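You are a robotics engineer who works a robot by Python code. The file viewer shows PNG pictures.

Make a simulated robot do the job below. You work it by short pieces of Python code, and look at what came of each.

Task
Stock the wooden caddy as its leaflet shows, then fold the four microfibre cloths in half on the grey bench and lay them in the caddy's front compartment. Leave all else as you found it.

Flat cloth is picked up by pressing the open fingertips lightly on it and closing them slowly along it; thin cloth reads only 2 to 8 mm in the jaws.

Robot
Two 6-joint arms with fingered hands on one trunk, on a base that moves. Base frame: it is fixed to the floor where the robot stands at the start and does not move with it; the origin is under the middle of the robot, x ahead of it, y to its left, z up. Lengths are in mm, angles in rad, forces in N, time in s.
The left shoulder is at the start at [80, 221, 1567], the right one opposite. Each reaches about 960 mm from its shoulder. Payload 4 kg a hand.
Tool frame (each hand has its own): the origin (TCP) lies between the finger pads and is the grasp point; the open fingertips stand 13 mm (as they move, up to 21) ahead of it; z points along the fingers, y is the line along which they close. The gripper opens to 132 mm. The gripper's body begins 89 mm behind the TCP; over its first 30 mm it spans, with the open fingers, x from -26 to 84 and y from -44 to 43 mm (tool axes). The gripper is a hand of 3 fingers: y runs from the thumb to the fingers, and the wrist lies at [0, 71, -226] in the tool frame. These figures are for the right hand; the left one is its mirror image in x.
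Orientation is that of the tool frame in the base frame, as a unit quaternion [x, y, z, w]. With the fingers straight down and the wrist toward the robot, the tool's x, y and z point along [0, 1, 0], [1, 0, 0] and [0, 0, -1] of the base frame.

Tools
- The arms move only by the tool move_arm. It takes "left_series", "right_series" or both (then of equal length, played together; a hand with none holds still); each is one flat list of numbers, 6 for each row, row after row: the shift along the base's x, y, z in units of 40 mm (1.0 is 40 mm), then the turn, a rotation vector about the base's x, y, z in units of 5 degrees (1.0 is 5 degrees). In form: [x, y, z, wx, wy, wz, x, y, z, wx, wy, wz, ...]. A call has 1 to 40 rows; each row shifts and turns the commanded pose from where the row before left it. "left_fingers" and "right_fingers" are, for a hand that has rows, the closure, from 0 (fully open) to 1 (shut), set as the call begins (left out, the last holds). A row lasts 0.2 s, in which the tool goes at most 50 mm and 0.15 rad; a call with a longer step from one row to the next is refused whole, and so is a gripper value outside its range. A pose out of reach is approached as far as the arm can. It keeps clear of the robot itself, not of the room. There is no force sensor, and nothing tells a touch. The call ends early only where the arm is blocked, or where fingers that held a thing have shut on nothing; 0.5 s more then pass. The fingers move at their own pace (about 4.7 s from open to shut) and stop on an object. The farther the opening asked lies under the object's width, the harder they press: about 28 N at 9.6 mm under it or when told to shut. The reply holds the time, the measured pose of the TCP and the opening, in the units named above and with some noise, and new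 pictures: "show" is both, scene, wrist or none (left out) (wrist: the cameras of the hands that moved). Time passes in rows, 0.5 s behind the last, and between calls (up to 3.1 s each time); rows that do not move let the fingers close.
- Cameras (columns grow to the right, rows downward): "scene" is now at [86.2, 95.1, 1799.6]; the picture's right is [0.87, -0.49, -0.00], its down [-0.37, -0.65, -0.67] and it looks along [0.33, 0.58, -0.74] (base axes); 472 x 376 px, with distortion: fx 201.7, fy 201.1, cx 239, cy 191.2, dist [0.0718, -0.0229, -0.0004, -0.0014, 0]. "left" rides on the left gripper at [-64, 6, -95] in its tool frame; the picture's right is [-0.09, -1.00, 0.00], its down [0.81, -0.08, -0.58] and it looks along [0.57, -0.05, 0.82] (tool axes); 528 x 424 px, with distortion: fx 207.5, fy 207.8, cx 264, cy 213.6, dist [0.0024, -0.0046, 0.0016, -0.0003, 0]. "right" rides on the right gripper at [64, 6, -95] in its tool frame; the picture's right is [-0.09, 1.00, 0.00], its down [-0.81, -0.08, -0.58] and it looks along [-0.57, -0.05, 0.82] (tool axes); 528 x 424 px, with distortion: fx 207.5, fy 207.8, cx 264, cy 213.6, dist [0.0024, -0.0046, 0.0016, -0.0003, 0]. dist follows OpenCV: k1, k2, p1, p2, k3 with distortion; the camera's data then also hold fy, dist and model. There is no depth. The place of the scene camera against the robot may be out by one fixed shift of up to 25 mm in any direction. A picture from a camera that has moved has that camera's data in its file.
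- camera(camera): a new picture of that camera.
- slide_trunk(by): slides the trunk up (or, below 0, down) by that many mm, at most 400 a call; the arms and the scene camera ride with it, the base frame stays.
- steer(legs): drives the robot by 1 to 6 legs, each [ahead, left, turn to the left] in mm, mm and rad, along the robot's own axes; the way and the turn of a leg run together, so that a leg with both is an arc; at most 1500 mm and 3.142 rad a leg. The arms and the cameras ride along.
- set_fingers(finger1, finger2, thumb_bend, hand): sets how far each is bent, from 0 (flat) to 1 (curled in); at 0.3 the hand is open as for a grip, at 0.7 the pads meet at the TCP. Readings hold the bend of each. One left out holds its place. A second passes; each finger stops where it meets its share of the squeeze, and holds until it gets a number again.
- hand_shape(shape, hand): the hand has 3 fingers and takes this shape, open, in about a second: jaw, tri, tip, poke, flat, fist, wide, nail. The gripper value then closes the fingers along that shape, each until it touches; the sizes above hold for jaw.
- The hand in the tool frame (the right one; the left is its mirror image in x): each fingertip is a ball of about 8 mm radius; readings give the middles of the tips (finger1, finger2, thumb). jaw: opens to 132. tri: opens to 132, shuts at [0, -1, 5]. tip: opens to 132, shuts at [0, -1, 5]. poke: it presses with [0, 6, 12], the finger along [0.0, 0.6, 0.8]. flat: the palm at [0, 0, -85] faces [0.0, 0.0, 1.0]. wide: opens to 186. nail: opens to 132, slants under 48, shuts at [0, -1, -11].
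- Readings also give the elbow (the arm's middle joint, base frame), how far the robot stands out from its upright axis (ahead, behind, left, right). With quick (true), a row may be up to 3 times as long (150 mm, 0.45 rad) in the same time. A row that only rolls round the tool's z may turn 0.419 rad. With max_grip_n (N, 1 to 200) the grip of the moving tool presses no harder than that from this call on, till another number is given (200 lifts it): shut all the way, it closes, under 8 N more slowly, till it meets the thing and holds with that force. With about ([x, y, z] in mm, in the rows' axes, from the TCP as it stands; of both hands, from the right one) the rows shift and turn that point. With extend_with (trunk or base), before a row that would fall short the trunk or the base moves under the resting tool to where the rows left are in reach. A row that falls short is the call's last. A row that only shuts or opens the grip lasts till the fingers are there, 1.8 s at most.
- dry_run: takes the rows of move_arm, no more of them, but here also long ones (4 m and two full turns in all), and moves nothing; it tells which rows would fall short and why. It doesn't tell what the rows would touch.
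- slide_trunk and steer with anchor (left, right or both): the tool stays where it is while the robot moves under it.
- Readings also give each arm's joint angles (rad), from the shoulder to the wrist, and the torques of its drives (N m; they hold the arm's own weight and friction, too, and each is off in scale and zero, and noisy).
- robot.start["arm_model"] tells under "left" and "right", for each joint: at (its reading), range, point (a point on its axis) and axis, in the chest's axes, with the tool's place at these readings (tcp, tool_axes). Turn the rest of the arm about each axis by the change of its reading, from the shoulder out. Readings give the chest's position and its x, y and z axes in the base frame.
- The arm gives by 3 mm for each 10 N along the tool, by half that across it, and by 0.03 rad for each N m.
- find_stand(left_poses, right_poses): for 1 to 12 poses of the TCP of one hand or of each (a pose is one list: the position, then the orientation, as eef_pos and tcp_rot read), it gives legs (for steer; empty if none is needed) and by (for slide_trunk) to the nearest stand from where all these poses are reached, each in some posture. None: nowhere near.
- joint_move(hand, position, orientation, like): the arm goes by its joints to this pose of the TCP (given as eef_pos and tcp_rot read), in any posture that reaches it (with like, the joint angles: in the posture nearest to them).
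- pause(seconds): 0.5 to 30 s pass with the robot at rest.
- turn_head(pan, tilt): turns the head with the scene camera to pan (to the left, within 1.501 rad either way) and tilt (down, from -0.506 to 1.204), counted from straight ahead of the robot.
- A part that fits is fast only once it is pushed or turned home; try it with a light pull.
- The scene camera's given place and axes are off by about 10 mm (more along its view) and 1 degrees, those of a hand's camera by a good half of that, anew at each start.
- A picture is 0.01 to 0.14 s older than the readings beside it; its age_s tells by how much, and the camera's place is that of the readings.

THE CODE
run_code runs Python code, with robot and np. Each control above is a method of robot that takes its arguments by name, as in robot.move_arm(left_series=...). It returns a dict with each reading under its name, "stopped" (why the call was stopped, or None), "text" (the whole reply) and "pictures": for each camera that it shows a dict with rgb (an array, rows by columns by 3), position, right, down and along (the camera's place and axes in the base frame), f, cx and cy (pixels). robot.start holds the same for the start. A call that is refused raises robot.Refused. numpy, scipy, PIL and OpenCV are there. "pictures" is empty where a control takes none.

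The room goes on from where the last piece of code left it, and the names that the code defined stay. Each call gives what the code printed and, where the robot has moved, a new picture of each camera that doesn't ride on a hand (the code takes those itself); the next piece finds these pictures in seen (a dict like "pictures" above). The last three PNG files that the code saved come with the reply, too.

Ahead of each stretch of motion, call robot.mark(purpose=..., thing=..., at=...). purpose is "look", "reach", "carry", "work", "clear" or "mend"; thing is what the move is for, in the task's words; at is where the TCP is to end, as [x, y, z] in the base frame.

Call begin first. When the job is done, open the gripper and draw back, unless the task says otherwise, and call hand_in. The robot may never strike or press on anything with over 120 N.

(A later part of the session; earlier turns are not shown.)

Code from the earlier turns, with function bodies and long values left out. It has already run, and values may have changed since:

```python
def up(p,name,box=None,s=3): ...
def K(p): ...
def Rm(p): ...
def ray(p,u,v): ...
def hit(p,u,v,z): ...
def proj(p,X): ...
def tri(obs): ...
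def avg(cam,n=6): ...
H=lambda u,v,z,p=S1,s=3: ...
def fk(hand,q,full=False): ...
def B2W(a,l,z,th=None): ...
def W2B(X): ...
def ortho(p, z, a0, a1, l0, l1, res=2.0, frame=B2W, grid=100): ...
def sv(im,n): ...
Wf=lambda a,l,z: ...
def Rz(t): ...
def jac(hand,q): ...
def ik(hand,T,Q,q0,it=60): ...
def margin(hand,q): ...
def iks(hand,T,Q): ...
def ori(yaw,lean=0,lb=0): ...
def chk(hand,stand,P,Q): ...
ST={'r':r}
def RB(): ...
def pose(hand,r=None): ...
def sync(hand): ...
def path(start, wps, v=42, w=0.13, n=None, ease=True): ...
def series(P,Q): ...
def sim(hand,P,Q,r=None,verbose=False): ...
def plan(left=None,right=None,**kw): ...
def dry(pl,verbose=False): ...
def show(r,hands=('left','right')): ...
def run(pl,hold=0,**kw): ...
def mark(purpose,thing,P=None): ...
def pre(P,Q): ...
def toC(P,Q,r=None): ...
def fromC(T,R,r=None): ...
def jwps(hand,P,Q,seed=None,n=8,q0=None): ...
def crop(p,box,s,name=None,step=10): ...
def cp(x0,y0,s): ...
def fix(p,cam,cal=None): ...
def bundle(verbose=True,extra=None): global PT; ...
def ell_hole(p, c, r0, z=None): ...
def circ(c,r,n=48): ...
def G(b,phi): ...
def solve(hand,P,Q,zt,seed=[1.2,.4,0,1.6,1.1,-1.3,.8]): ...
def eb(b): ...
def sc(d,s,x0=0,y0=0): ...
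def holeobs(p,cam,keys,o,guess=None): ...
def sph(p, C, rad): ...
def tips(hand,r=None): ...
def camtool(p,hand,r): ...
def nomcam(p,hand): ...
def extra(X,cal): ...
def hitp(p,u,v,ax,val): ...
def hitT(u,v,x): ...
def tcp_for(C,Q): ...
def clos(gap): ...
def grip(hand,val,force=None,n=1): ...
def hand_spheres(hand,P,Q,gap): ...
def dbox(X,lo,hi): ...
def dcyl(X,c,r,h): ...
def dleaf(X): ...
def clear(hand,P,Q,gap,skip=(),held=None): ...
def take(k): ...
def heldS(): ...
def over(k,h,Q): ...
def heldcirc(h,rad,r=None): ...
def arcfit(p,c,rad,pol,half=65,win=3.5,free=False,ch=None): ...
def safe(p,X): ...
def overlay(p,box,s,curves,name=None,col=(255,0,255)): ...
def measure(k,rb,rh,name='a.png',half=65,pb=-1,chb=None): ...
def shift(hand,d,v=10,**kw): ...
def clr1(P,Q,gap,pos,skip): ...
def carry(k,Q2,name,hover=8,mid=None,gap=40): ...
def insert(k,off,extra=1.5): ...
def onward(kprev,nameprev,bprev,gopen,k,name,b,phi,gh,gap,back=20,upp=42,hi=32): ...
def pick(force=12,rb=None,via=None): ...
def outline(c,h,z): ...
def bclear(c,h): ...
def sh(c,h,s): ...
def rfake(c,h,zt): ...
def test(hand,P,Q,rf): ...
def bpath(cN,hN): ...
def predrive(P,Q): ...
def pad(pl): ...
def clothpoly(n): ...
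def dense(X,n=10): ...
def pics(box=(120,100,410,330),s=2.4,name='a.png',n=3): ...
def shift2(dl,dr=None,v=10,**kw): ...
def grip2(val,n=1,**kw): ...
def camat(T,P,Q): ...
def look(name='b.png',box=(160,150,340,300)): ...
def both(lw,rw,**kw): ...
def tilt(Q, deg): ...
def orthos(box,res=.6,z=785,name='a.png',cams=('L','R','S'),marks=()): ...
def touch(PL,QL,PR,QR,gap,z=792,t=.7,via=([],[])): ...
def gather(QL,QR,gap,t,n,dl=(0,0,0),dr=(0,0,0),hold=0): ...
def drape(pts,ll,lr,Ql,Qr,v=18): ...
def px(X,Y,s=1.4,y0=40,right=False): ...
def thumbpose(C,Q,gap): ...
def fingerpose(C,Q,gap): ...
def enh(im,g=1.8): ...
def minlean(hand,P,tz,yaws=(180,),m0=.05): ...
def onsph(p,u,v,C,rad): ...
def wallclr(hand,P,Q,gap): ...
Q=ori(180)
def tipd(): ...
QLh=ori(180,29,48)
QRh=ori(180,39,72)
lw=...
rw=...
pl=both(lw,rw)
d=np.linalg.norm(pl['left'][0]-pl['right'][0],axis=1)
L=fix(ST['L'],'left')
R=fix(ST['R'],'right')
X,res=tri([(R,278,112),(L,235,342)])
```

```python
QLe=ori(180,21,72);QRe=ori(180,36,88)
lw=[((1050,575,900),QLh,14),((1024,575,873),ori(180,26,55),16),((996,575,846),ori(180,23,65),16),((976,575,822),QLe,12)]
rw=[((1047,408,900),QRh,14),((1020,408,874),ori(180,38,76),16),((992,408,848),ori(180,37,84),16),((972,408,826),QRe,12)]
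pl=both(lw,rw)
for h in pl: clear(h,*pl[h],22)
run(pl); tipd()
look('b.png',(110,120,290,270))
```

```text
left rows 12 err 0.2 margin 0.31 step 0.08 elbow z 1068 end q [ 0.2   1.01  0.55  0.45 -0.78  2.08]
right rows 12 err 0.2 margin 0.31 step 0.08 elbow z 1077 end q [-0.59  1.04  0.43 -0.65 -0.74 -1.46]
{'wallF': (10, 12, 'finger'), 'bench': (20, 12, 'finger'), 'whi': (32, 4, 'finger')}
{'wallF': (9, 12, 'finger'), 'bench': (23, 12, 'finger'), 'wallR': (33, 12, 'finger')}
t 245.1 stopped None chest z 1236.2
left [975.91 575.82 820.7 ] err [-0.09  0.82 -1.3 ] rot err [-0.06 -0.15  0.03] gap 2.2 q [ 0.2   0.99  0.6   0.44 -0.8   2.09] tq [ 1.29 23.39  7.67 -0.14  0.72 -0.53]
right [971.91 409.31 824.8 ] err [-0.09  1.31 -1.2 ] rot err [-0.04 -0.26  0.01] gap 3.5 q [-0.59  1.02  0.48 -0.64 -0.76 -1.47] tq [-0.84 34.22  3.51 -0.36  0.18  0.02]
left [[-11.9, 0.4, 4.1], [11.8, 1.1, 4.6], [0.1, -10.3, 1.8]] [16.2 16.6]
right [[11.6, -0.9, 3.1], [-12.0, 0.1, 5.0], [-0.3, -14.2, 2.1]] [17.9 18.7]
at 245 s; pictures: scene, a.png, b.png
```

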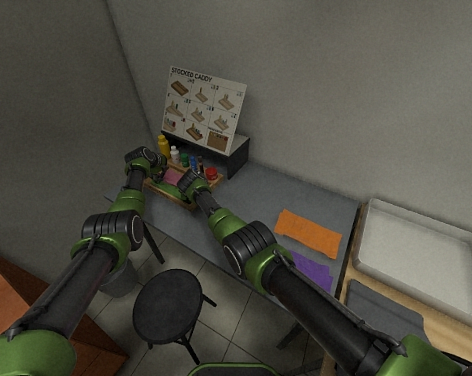

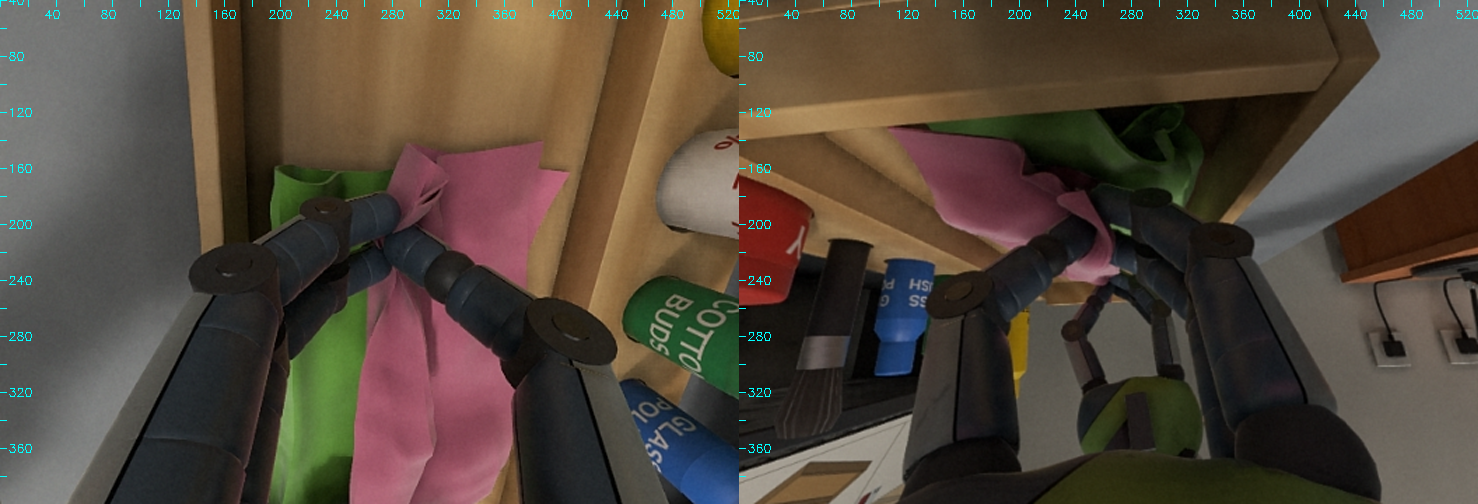

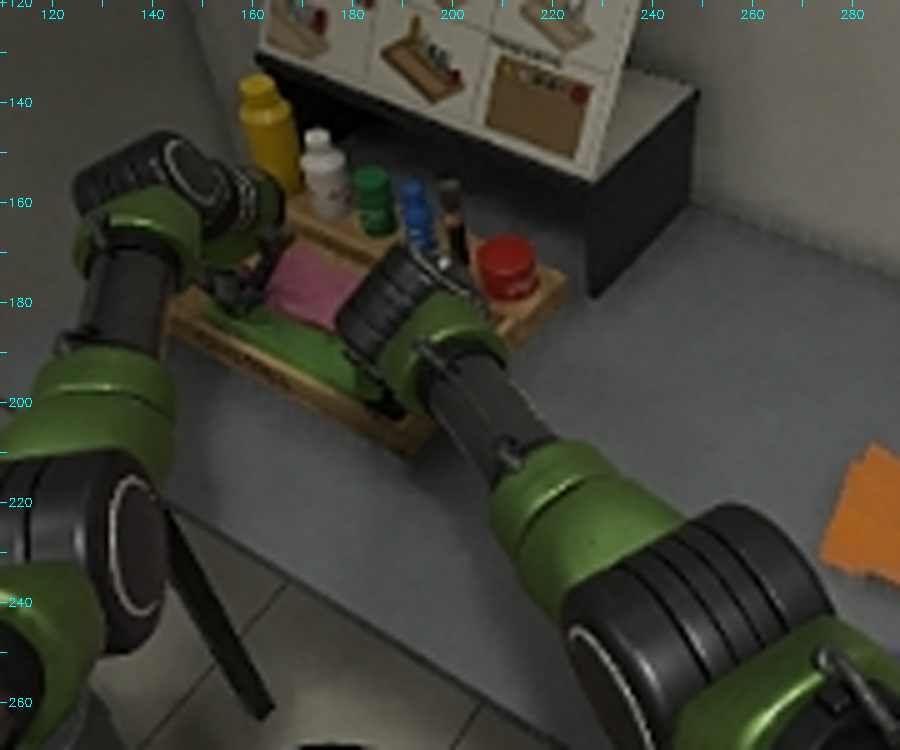

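```python
lw=[((968,575,828),QLe,5),((957,575,840),QLe,9),((942,562,864),ori(180,17,75),16),((932,515,900),ori(180,11,75),26)]
rw=[((965,408,832),QRe,5),((955,408,844),QRe,9),((941,395,868),ori(180,32,88),16),((930,340,900),ori(180,23,88),26)]
pl=both(lw,rw)
for h in pl: clear(h,*pl[h],30)
mark('clear','pink microfibre cloth',(932,515,900))
run(pl,left_fingers=clos(38),right_fingers=clos(38))
look('b.png',(110,120,290,270))
orthos((890,1130,320,730),res=.5,z=796,name='c.png')
```

```text
left rows 10 err 0.2 margin 0.51 step 0.09 elbow z 1020 end q [ 0.21  0.86  1.11  0.38 -1.3   2.36]
right rows 10 err 0.2 margin 0.39 step 0.12 elbow z 1019 end q [-0.63  0.86  1.08 -0.52 -1.32 -1.86]
{'wallF': (6, 4, 'finger'), 'bench': (19, 0, 'finger')}
{'wallF': (6, 3, 'finger'), 'bench': (23, 0, 'finger'), 'wallR': (33, 0, 'finger')}
t 248.4 stopped None chest z 1236.2
left [931.32 515.38 899.6 ] err [-0.68  0.38 -0.4 ] rot err [ 0.06 -0.01 -0.3 ] gap 38.4 q [ 0.2   0.85  1.13  0.38 -1.31  2.36] tq [-0.16 21.79  8.07  0.2   0.34 -0.3 ]
right [929.89 339.47 900.4 ] err [-0.11 -0.53  0.4 ] rot err [ 0.11  0.1  -0.07] gap 39.0 q [-0.63  0.84  1.11 -0.52 -1.34 -1.86] tq [-0.54 30.69  3.49 -0.15  0.37  0.05]
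at 248 s; pictures: scene, a.png, b.png, c.png
```

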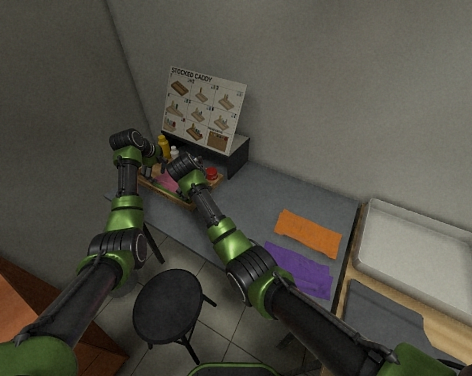

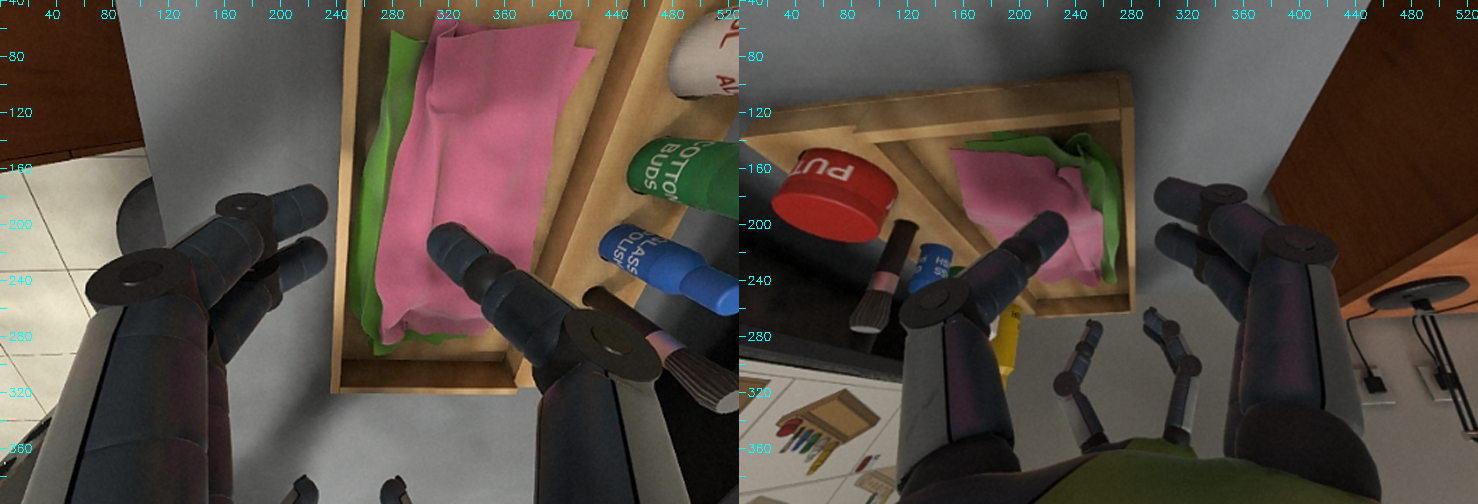

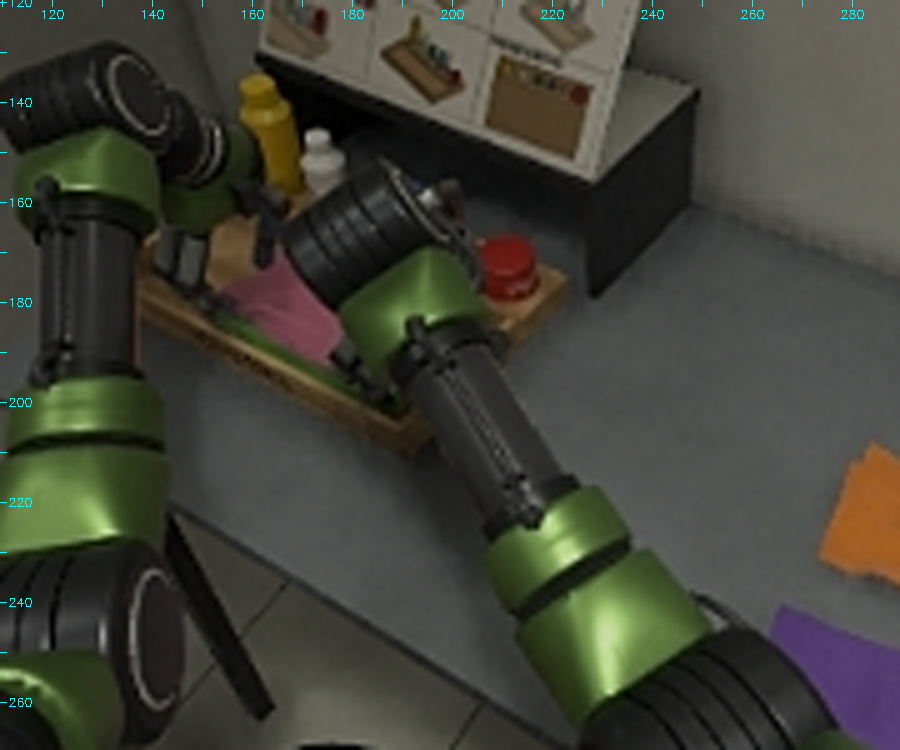

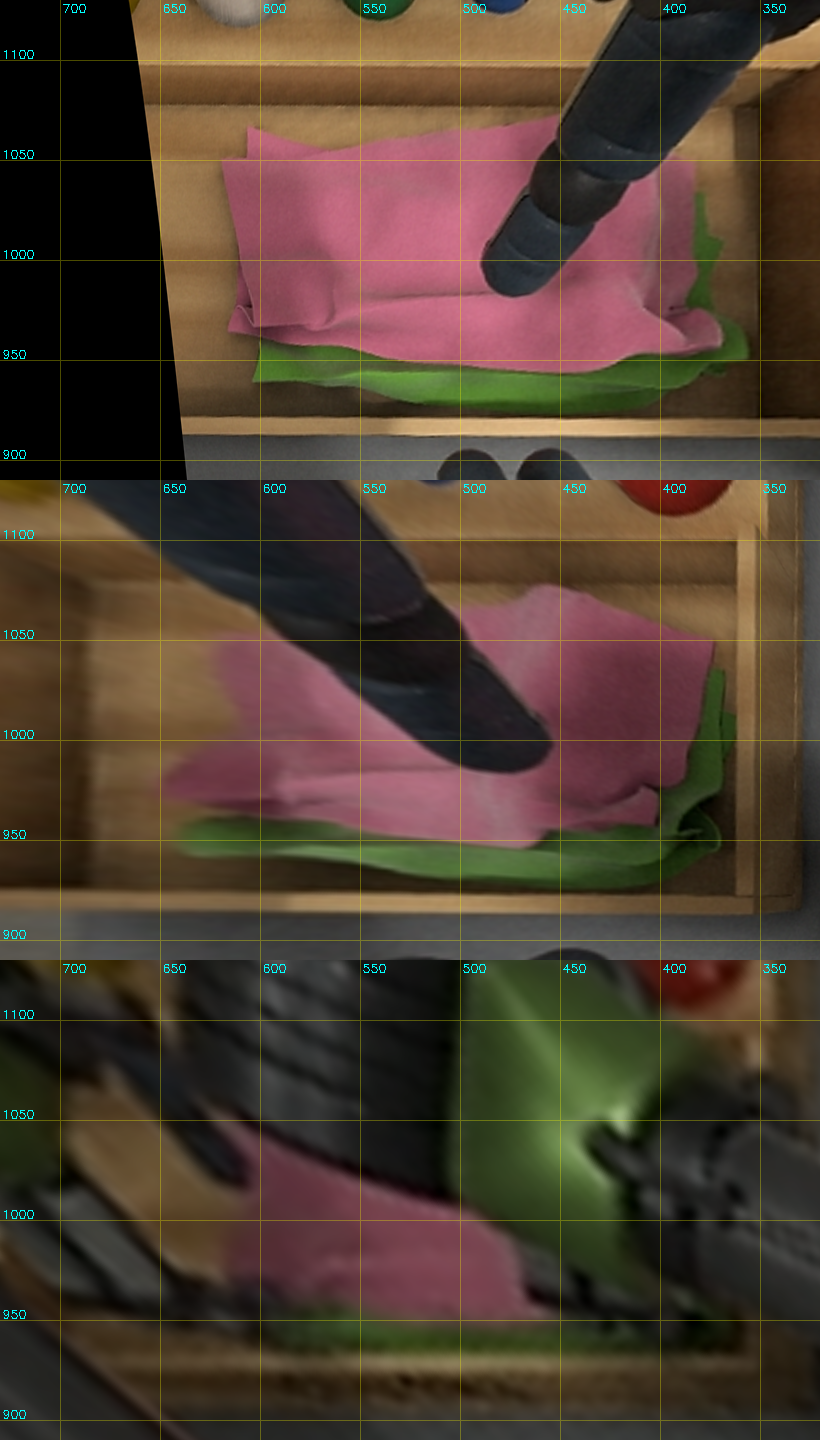

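```python
ST['L']=avg('left',10);ST['R']=avg('right',10)
sv(np.hstack([enh(crop(ST['R'],(140,120,280,260),5.5),1.8),enh(crop(ST['L'],(260,180,400,320),5.5),1.8)]),'a.png')
print(W2B(fix(ST['L'],'left')['position']),W2B(fix(ST['R'],'right')['position']))
```

```text
[918.45 558.9  998.01] [924.05 235.53 970.33]
at 248 s; pictures: a.png
```

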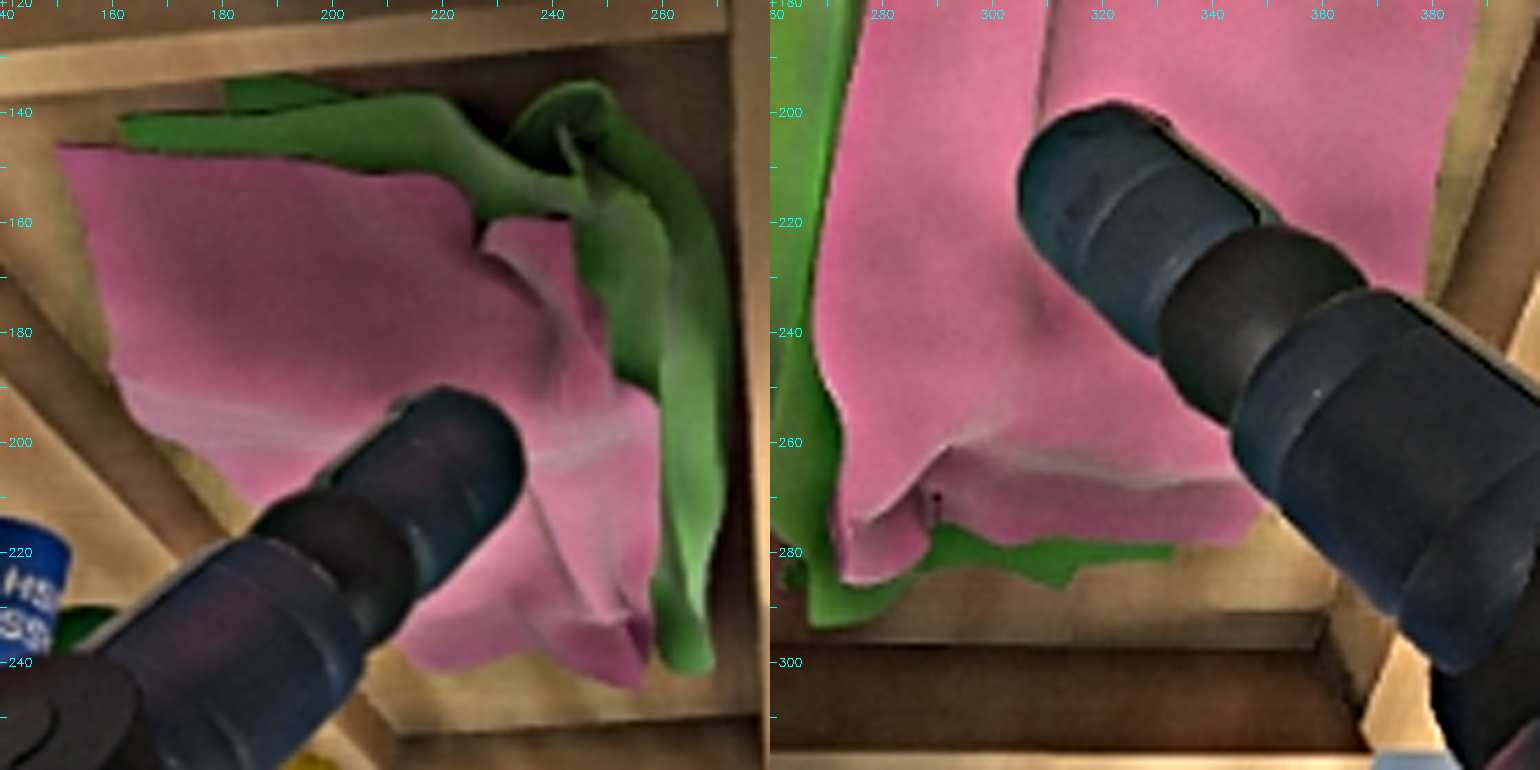

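```python
L=fix(ST['L'],'left');R=fix(ST['R'],'right')
sv(np.hstack([enh(crop(ST['L'],(260,40,440,170),5),1.8),enh(crop(ST['R'],(205,200,285,265),10),1.8)[:650]]),'a.png')
o=ortho(L,808,910,1090,520,660,.2,grid=10)
sv(o,'b.png')
```

```text
at 248 s; pictures: a.png, b.png
```

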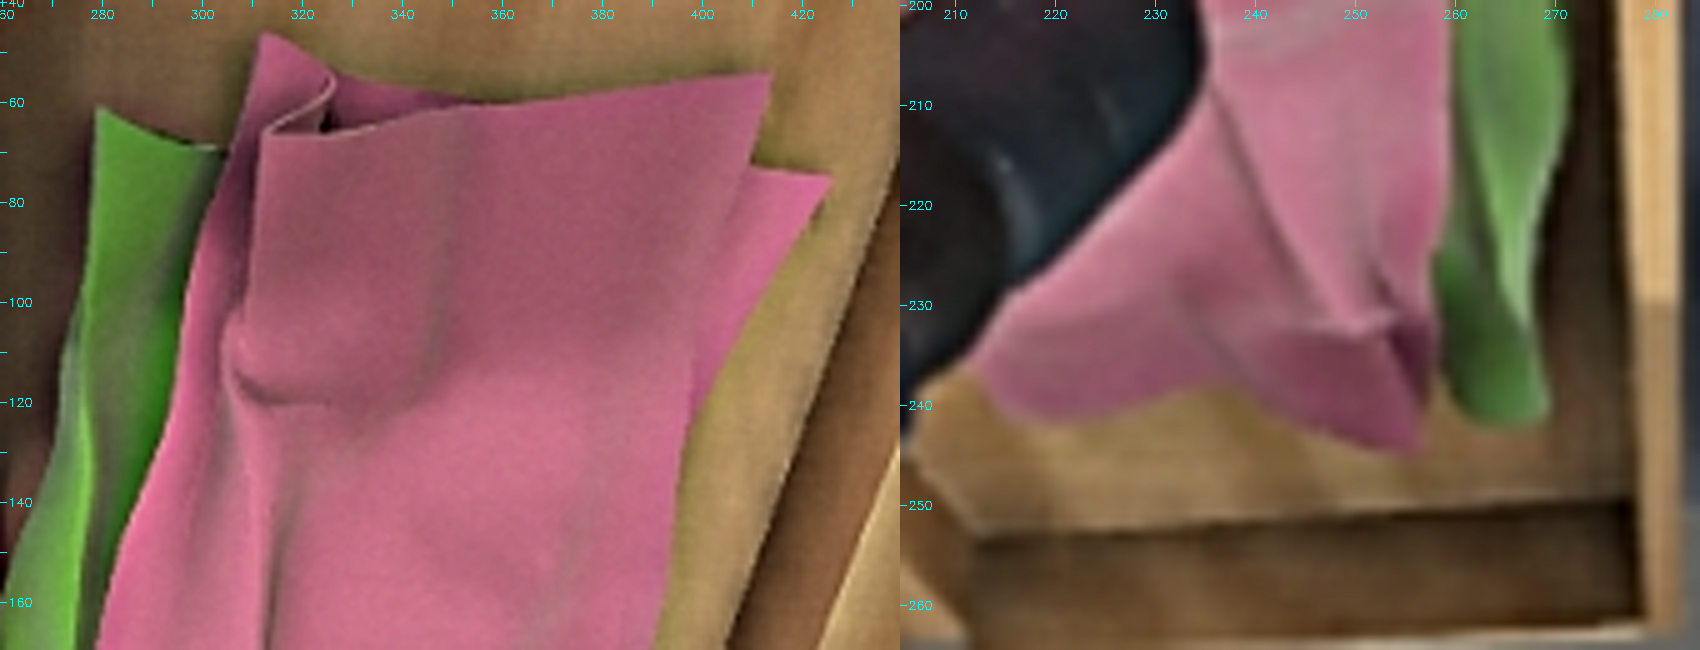

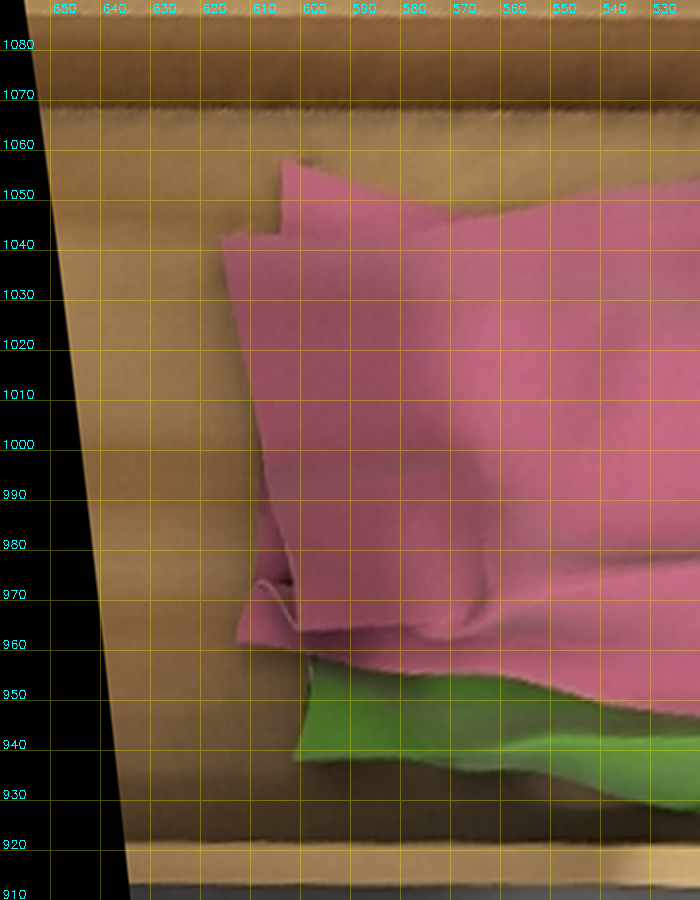

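```python
for P in[(974,588,812),(976,635,822),(976,665,822)]:
    for o in[(22,70),(26,75),(30,75),(34,72),(38,72),(42,70)]:
        Q=ori(180,*o);q,e=ik('left',*toC(P,Q),ST['r']['left_joint angles'])
        print(P,o,'e%.1f el%.2f m%.2f'%(e,q[3],margin('left',q)),np.round(wallclr('left',P,Q,28),0))
```

```text
(974, 588, 812) (22, 70) e0.1 el0.39 m0.35 [  1. 792.]
(974, 588, 812) (26, 75) e0.1 el0.53 m0.50 [  1. 791.]
(974, 588, 812) (30, 75) e0.0 el0.64 m0.61 [  0. 790.]
(974, 588, 812) (34, 72) e0.0 el0.75 m0.71 [ -1. 789.]
(974, 588, 812) (38, 72) e0.0 el0.80 m0.77 [ -4. 788.]
(974, 588, 812) (42, 70) e0.0 el0.85 m0.82 [ -6. 787.]
(976, 635, 822) (22, 70) e32.5 el0.43 m0.40 [  7. 802.]
(976, 635, 822) (26, 75) e25.6 el0.43 m0.40 [  7. 801.]
(976, 635, 822) (30, 75) e13.5 el0.49 m0.45 [  6. 800.]
(976, 635, 822) (34, 72) e2.2 el0.21 m0.18 [  5. 799.]
(976, 635, 822) (38, 72) e0.1 el0.42 m0.38 [  3. 798.]
(976, 635, 822) (42, 70) e0.0 el0.54 m0.51 [  1. 797.]
(976, 665, 822) (22, 70) e54.6 el0.43 m0.40 [  7. 802.]
(976, 665, 822) (26, 75) e47.8 el0.43 m0.40 [  7. 801.]
(976, 665, 822) (30, 75) e40.4 el0.43 m0.40 [  6. 800.]
(976, 665, 822) (34, 72) e32.5 el0.43 m0.40 [  5. 799.]
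(976, 665, 822) (38, 72) e23.2 el0.50 m0.47 [  3. 798.]
(976, 665, 822) (42, 70) e11.6 el0.07 m0.03 [  1. 797.]
at 248 s; pictures: none, as the robot has not moved
```

```python
Qp=ori(180,22,70);P=np.array([975,583,812.])
pl=plan(left=[((968,570,862),ori(180,20,70),24),(P+[0,-3,20],Qp,16),(P,Qp,7)])
sim('left',*pl['left']);clear('left',*pl['left'],28)
mark('mend','pink microfibre cloth',P)
run(pl,left_fingers=clos(28))
print(tips('left').round(1))
pics(box=(120,80,410,330))
```

```text
left rows 10 err 0.1 margin 0.42 step 0.12 elbow z 1021 end q [ 0.21  1.04  0.46  0.51 -0.71  2.  ]
{'wallF': (2, 10, 'finger'), 'bench': (9, 10, 'finger')}
t 251.4 stopped None chest z 1236.2
left [973.59 583.04 811.4 ] err [-1.41  0.04 -0.6 ] rot err [-0.33  0.06 -0.07] gap 26.9 q [ 0.21  1.    0.54  0.49 -0.75  2.03] tq [ 0.38 22.35  8.08  0.1   0.34 -0.34]
[[953.4 595.7 808.1]
 [952.8 574.  800. ]
 [996.8 583.9 810.5]]
at 252 s; pictures: scene, a.png
```

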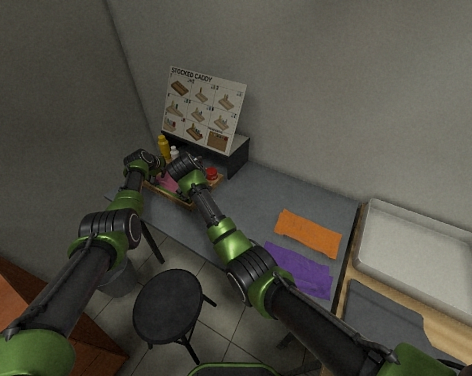

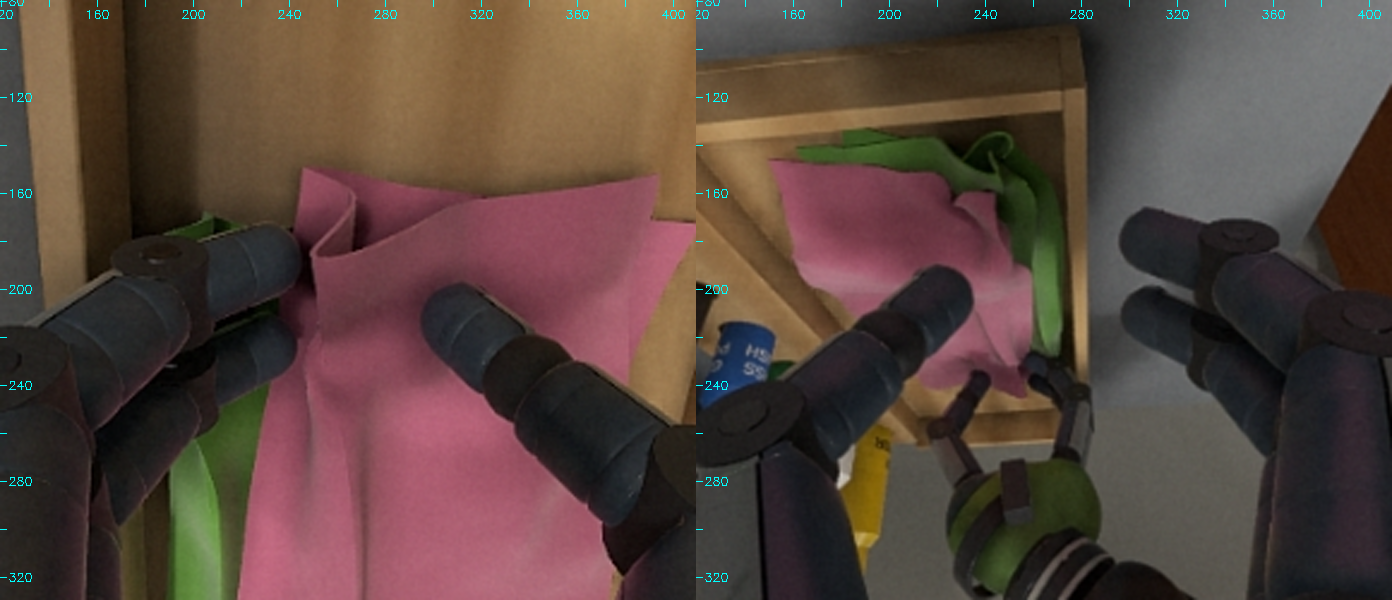

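```python
Qp2=tilt(ori(180,24,70),7)
pl=plan(left=[((974,583,811.5),Qp2,10)],ease=False)
res,_=sim('left',*pl['left']);clear('left',*pl['left'],24); assert res[:,0].max()<1
run(pl,hold=4,left_fingers=1.0,max_grip_n=200)
tipd();print(tips('left').round(1))
pics(box=(120,80,410,330))
```

```text
left rows 1 err 2.3 margin 0.18 step 0.25 elbow z 1077 end q [ 0.18  1.16  0.21  0.36 -0.61  2.09]
{'wallF': (4, 0, 'finger'), 'bench': (9, 0, 'finger')}
Traceback (most recent call last):
  File "code133", line 3, in <module>
    res,_=sim('left',*pl['left']);clear('left',*pl['left'],24); assert res[:,0].max()<1
                                                                       ^^^^^^^^^^^^^^^^
AssertionError
at 252 s; pictures: none, as the robot has not moved
```

```python
Qp2=tilt(ori(180,27,72),6)
pl=plan(left=[((974,582,812.),Qp2,10)],ease=False)
res,_=sim('left',*pl['left']);clear('left',*pl['left'],24); assert res[:,0].max()<1
print((np.array([[12,8,5],[-12,8,5],[0,-9,4]])@Qp2.T+[974,582,812]).round())
run(pl,hold=4,left_fingers=1.0,max_grip_n=200)
tipd();print(tips('left').round(1))
pics(box=(120,80,410,330))
```

```text
left rows 1 err 0.1 margin 0.42 step 0.22 elbow z 1076 end q [ 0.17  1.03  0.46  0.29 -0.68  2.14]
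{'wallF': (4, 0, 'finger'), 'bench': (9, 0, 'finger')}
[[967. 573. 802.]
 [966. 595. 812.]
 [983. 584. 809.]]
t 253.1 stopped None chest z 1236.2
left [973.   581.66 812.3 ] err [-1.   -0.34  0.3 ] rot err [ 0.24 -0.04 -0.22] gap 0.0 q [ 0.17  0.99  0.56  0.27 -0.72  2.16] tq [-0.06 23.24  7.73  0.12  0.51 -0.38]
left [[-12.0, 7.1, 6.8], [11.7, 6.5, 7.1], [0.0, -7.0, 6.3]] [18.5 17.9]
right [[11.9, 27.0, 4.9], [-12.3, 27.5, 4.1], [-0.4, -28.2, 4.1]] [56.6 57. ]
[[965.8 595.4 811.1]
 [967.1 574.2 800.5]
 [980.2 584.5 807. ]]
at 254 s; pictures: scene, a.png
```

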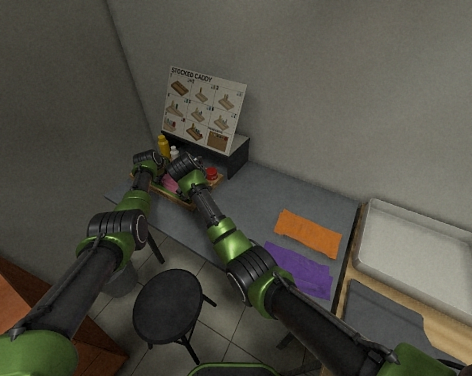

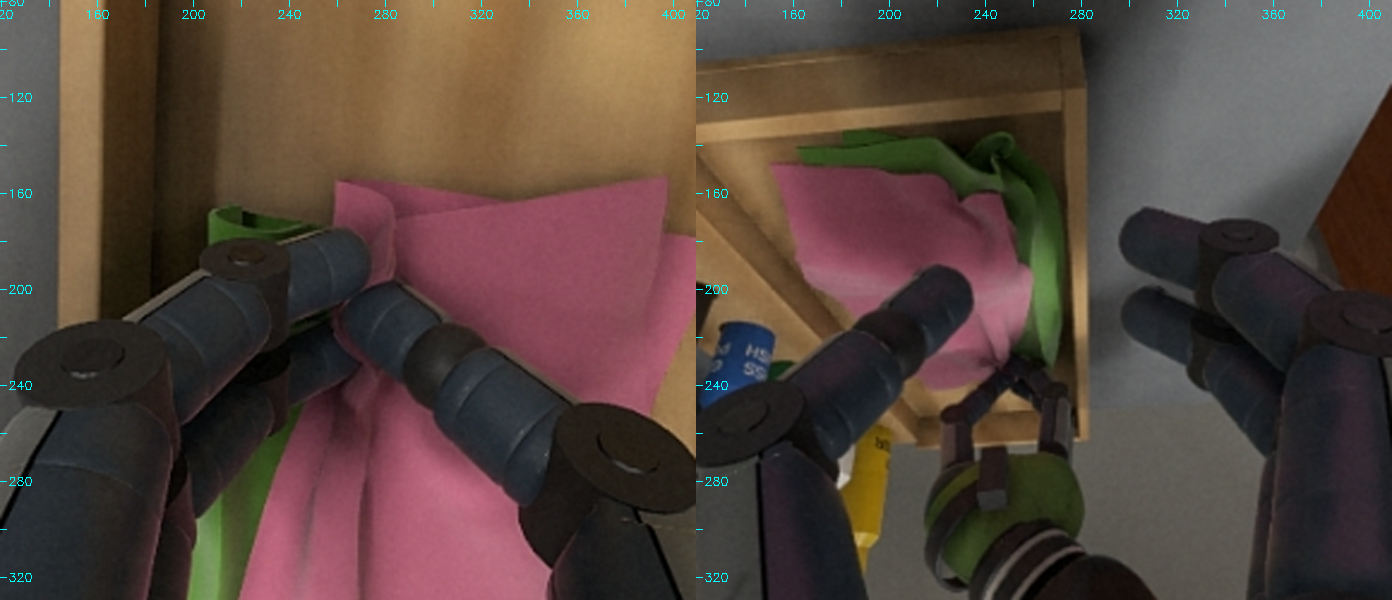

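```python
pl=plan(left=[((975,586,821),tilt(ori(180,28,72),4),6),((976,602,824),tilt(ori(180,31,72),2),8)])
res,_=sim('left',*pl['left']);clear('left',*pl['left'],4); assert res[:,0].max()<1
mark('mend','pink microfibre cloth',(976,635,824))
run(pl)
tipd()
pics(box=(120,80,410,330))
```

```text
left rows 5 err 0.2 margin 0.43 step 0.10 elbow z 1056 end q [ 0.2   0.98  0.56  0.39 -0.64  2.02]
{'bench': (10, 0, 'finger'), 'wallF': (11, 0, 'finger')}
t 255.2 stopped None chest z 1236.2
left [974.79 601.6  824.4 ] err [-1.21 -0.4   0.4 ] rot err [-0.07  0.05 -0.17] gap 0.0 q [ 0.2   0.95  0.64  0.37 -0.68  2.04] tq [ 0.02 23.27  7.73  0.2   0.67 -0.44]
left [[-11.6, 5.9, 5.8], [12.3, 5.8, 6.4], [1.2, -5.2, 5.3]] [16.9 15.7]
right [[11.9, 27.0, 4.9], [-12.3, 27.5, 4.1], [-0.4, -28.2, 4.1]] [56.6 57. ]
at 255 s; pictures: scene, a.png
```

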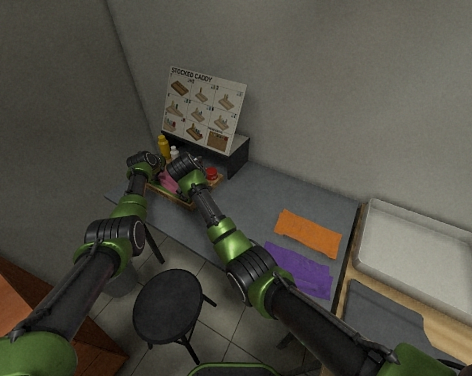

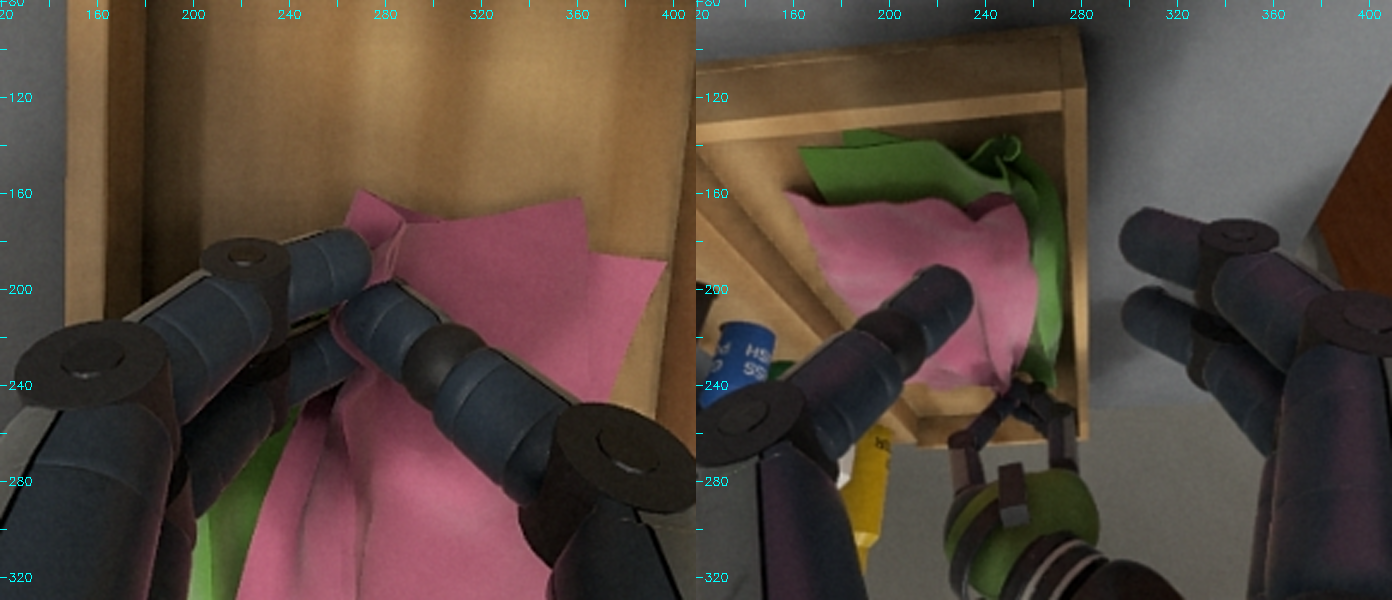

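```python
ST['R']=avg('right',10);ST['L']=avg('left',6);ST['S']=avg('scene',6)
sv(np.hstack([enh(crop(ST['R'],(140,120,280,260),5.5),1.8),enh(crop(ST['L'],(230,144,510,424),2.75),1.5)]),'a.png')
orthos((890,1130,320,730),res=.5,z=794,name='c.png',cams=('L','R'))
```

```text
at 255 s; pictures: a.png, c.png
```

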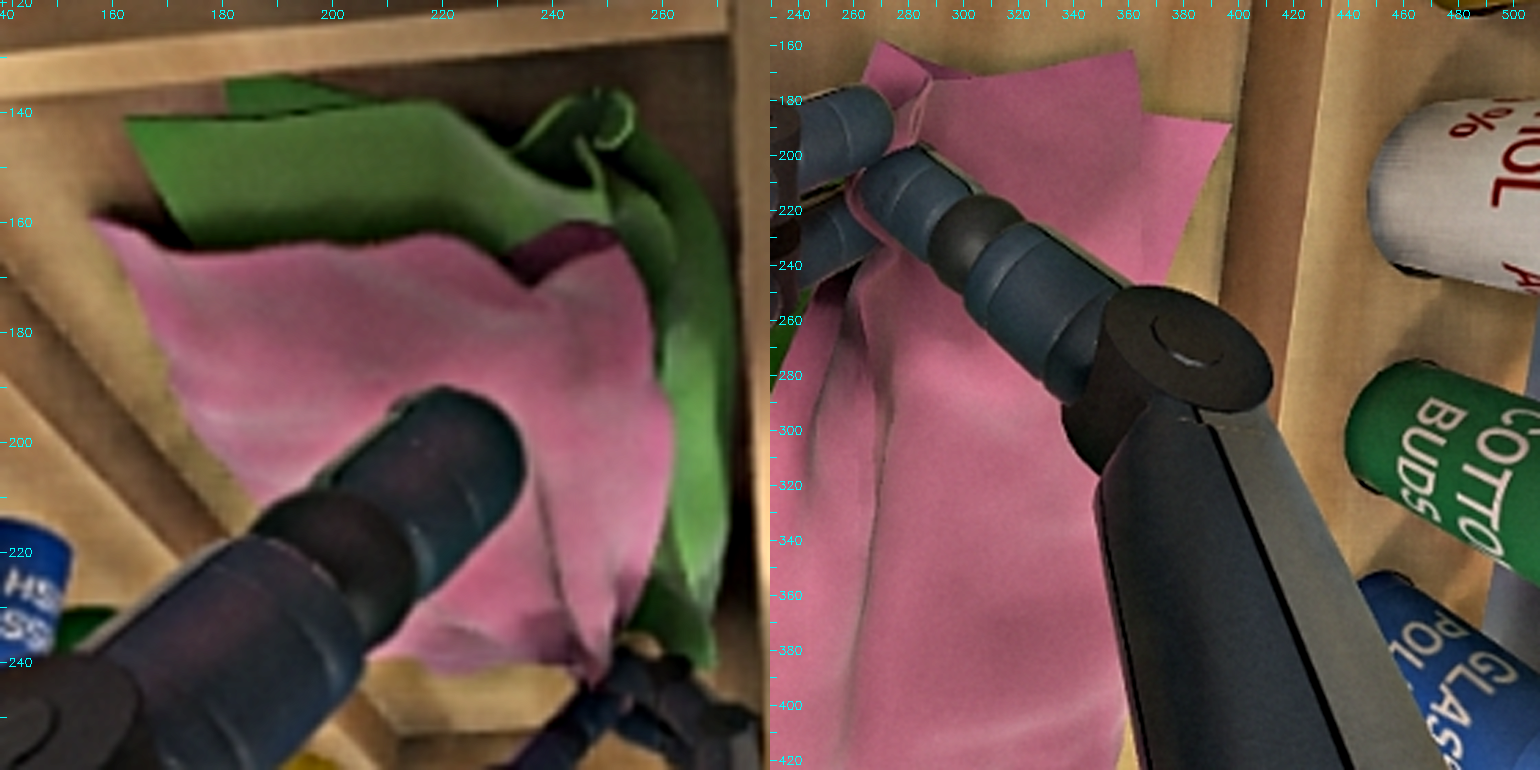

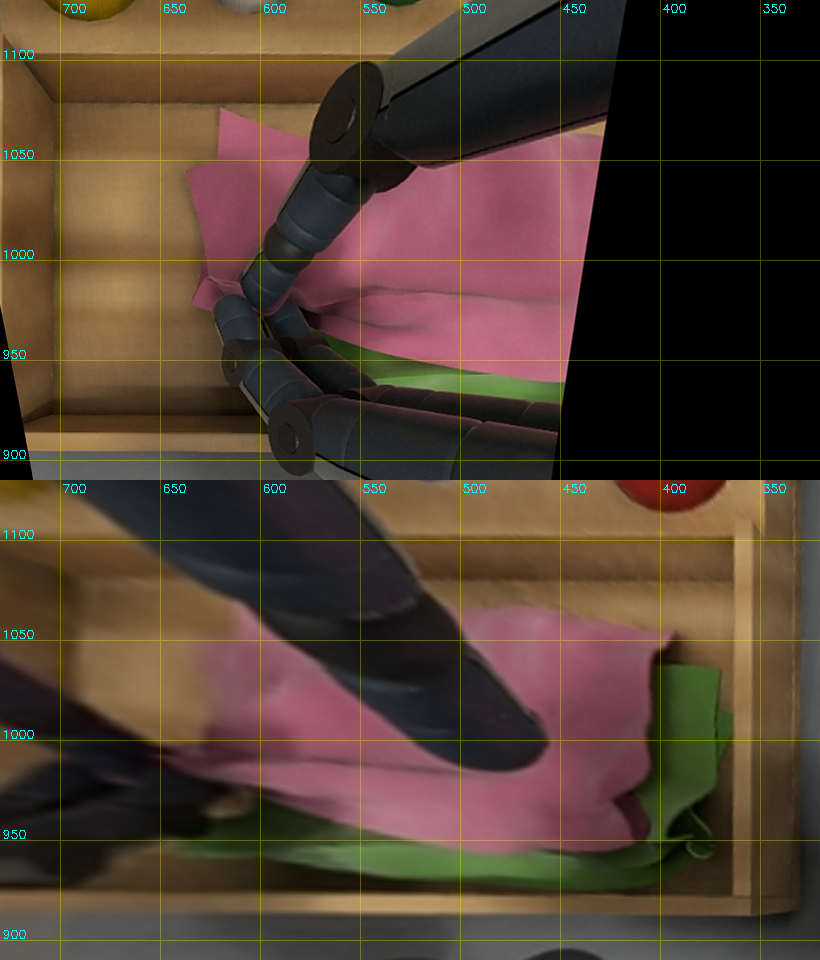

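```python
Qe=ori(180,33,68)
pl=plan(left=[((982,600,819),ori(180,32,70),6),((989,597,814.5),Qe,6)],ease=False)
res,_=sim('left',*pl['left']);clear('left',*pl['left'],26); assert res[:,0].max()<1
run(pl)
mark('clear','pink microfibre cloth',(985,540,890))
grip('left',clos(22))
pl=plan(left=[((988,590,836),ori(180,30,68),12),((985,540,890),ori(180,20,60),26)])
res,_=sim('left',*pl['left']);clear('left',*pl['left'],30); assert res[:,0].max()<1
run(pl,left_fingers=clos(38))
look('b.png',(110,120,290,270))
orthos((890,1130,320,730),res=.5,z=794,name='c.png',cams=('L','R'))
```

```text
left rows 3 err 0.0 margin 0.53 step 0.07 elbow z 1048 end q [ 0.2   0.95  0.56  0.52 -0.56  1.89]
{'wallF': (8, 0, 'finger'), 'bench': (8, 3, 'finger')}
t 256.1 stopped None chest z 1236.2
left [986.9  596.34 815.  ] err [-2.1  -0.66  0.5 ] rot err [ 0.04 -0.19 -0.12] gap 0.0 q [ 0.2   0.91  0.65  0.49 -0.6   1.93] tq [-0.19 22.11  8.16  0.29  0.65 -0.42]
t 257.2 stopped None chest z 1236.2
left [986.9  596.34 814.9 ] err [-2.1  -0.66  0.4 ] rot err [ 0.04 -0.19 -0.12] gap 24.3 q [ 0.2   0.91  0.65  0.5  -0.6   1.93] tq [ 0.05 22.37  8.    0.18  0.55 -0.42]
[[-12.2, 19.8, 5.3], [11.8, 19.1, 5.6], [0.1, -20.9, 4.3]]
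left rows 6 err 0.1 margin 0.53 step 0.12 elbow z 1037 end q [ 0.18  0.91  0.92  0.42 -1.01  2.24]
{'bench': (8, 0, 'finger'), 'wallF': (11, 0, 'finger')}
t 259.6 stopped None chest z 1236.2
left [984.09 540.2  889.5 ] err [-0.91  0.2  -0.5 ] rot err [0.1  0.21 0.07] gap 38.4 q [ 0.18  0.9   0.96  0.41 -1.03  2.25] tq [-0.14 22.57  7.64  0.31  0.61 -0.44]
at 260 s; pictures: scene, a.png, b.png, c.png
```

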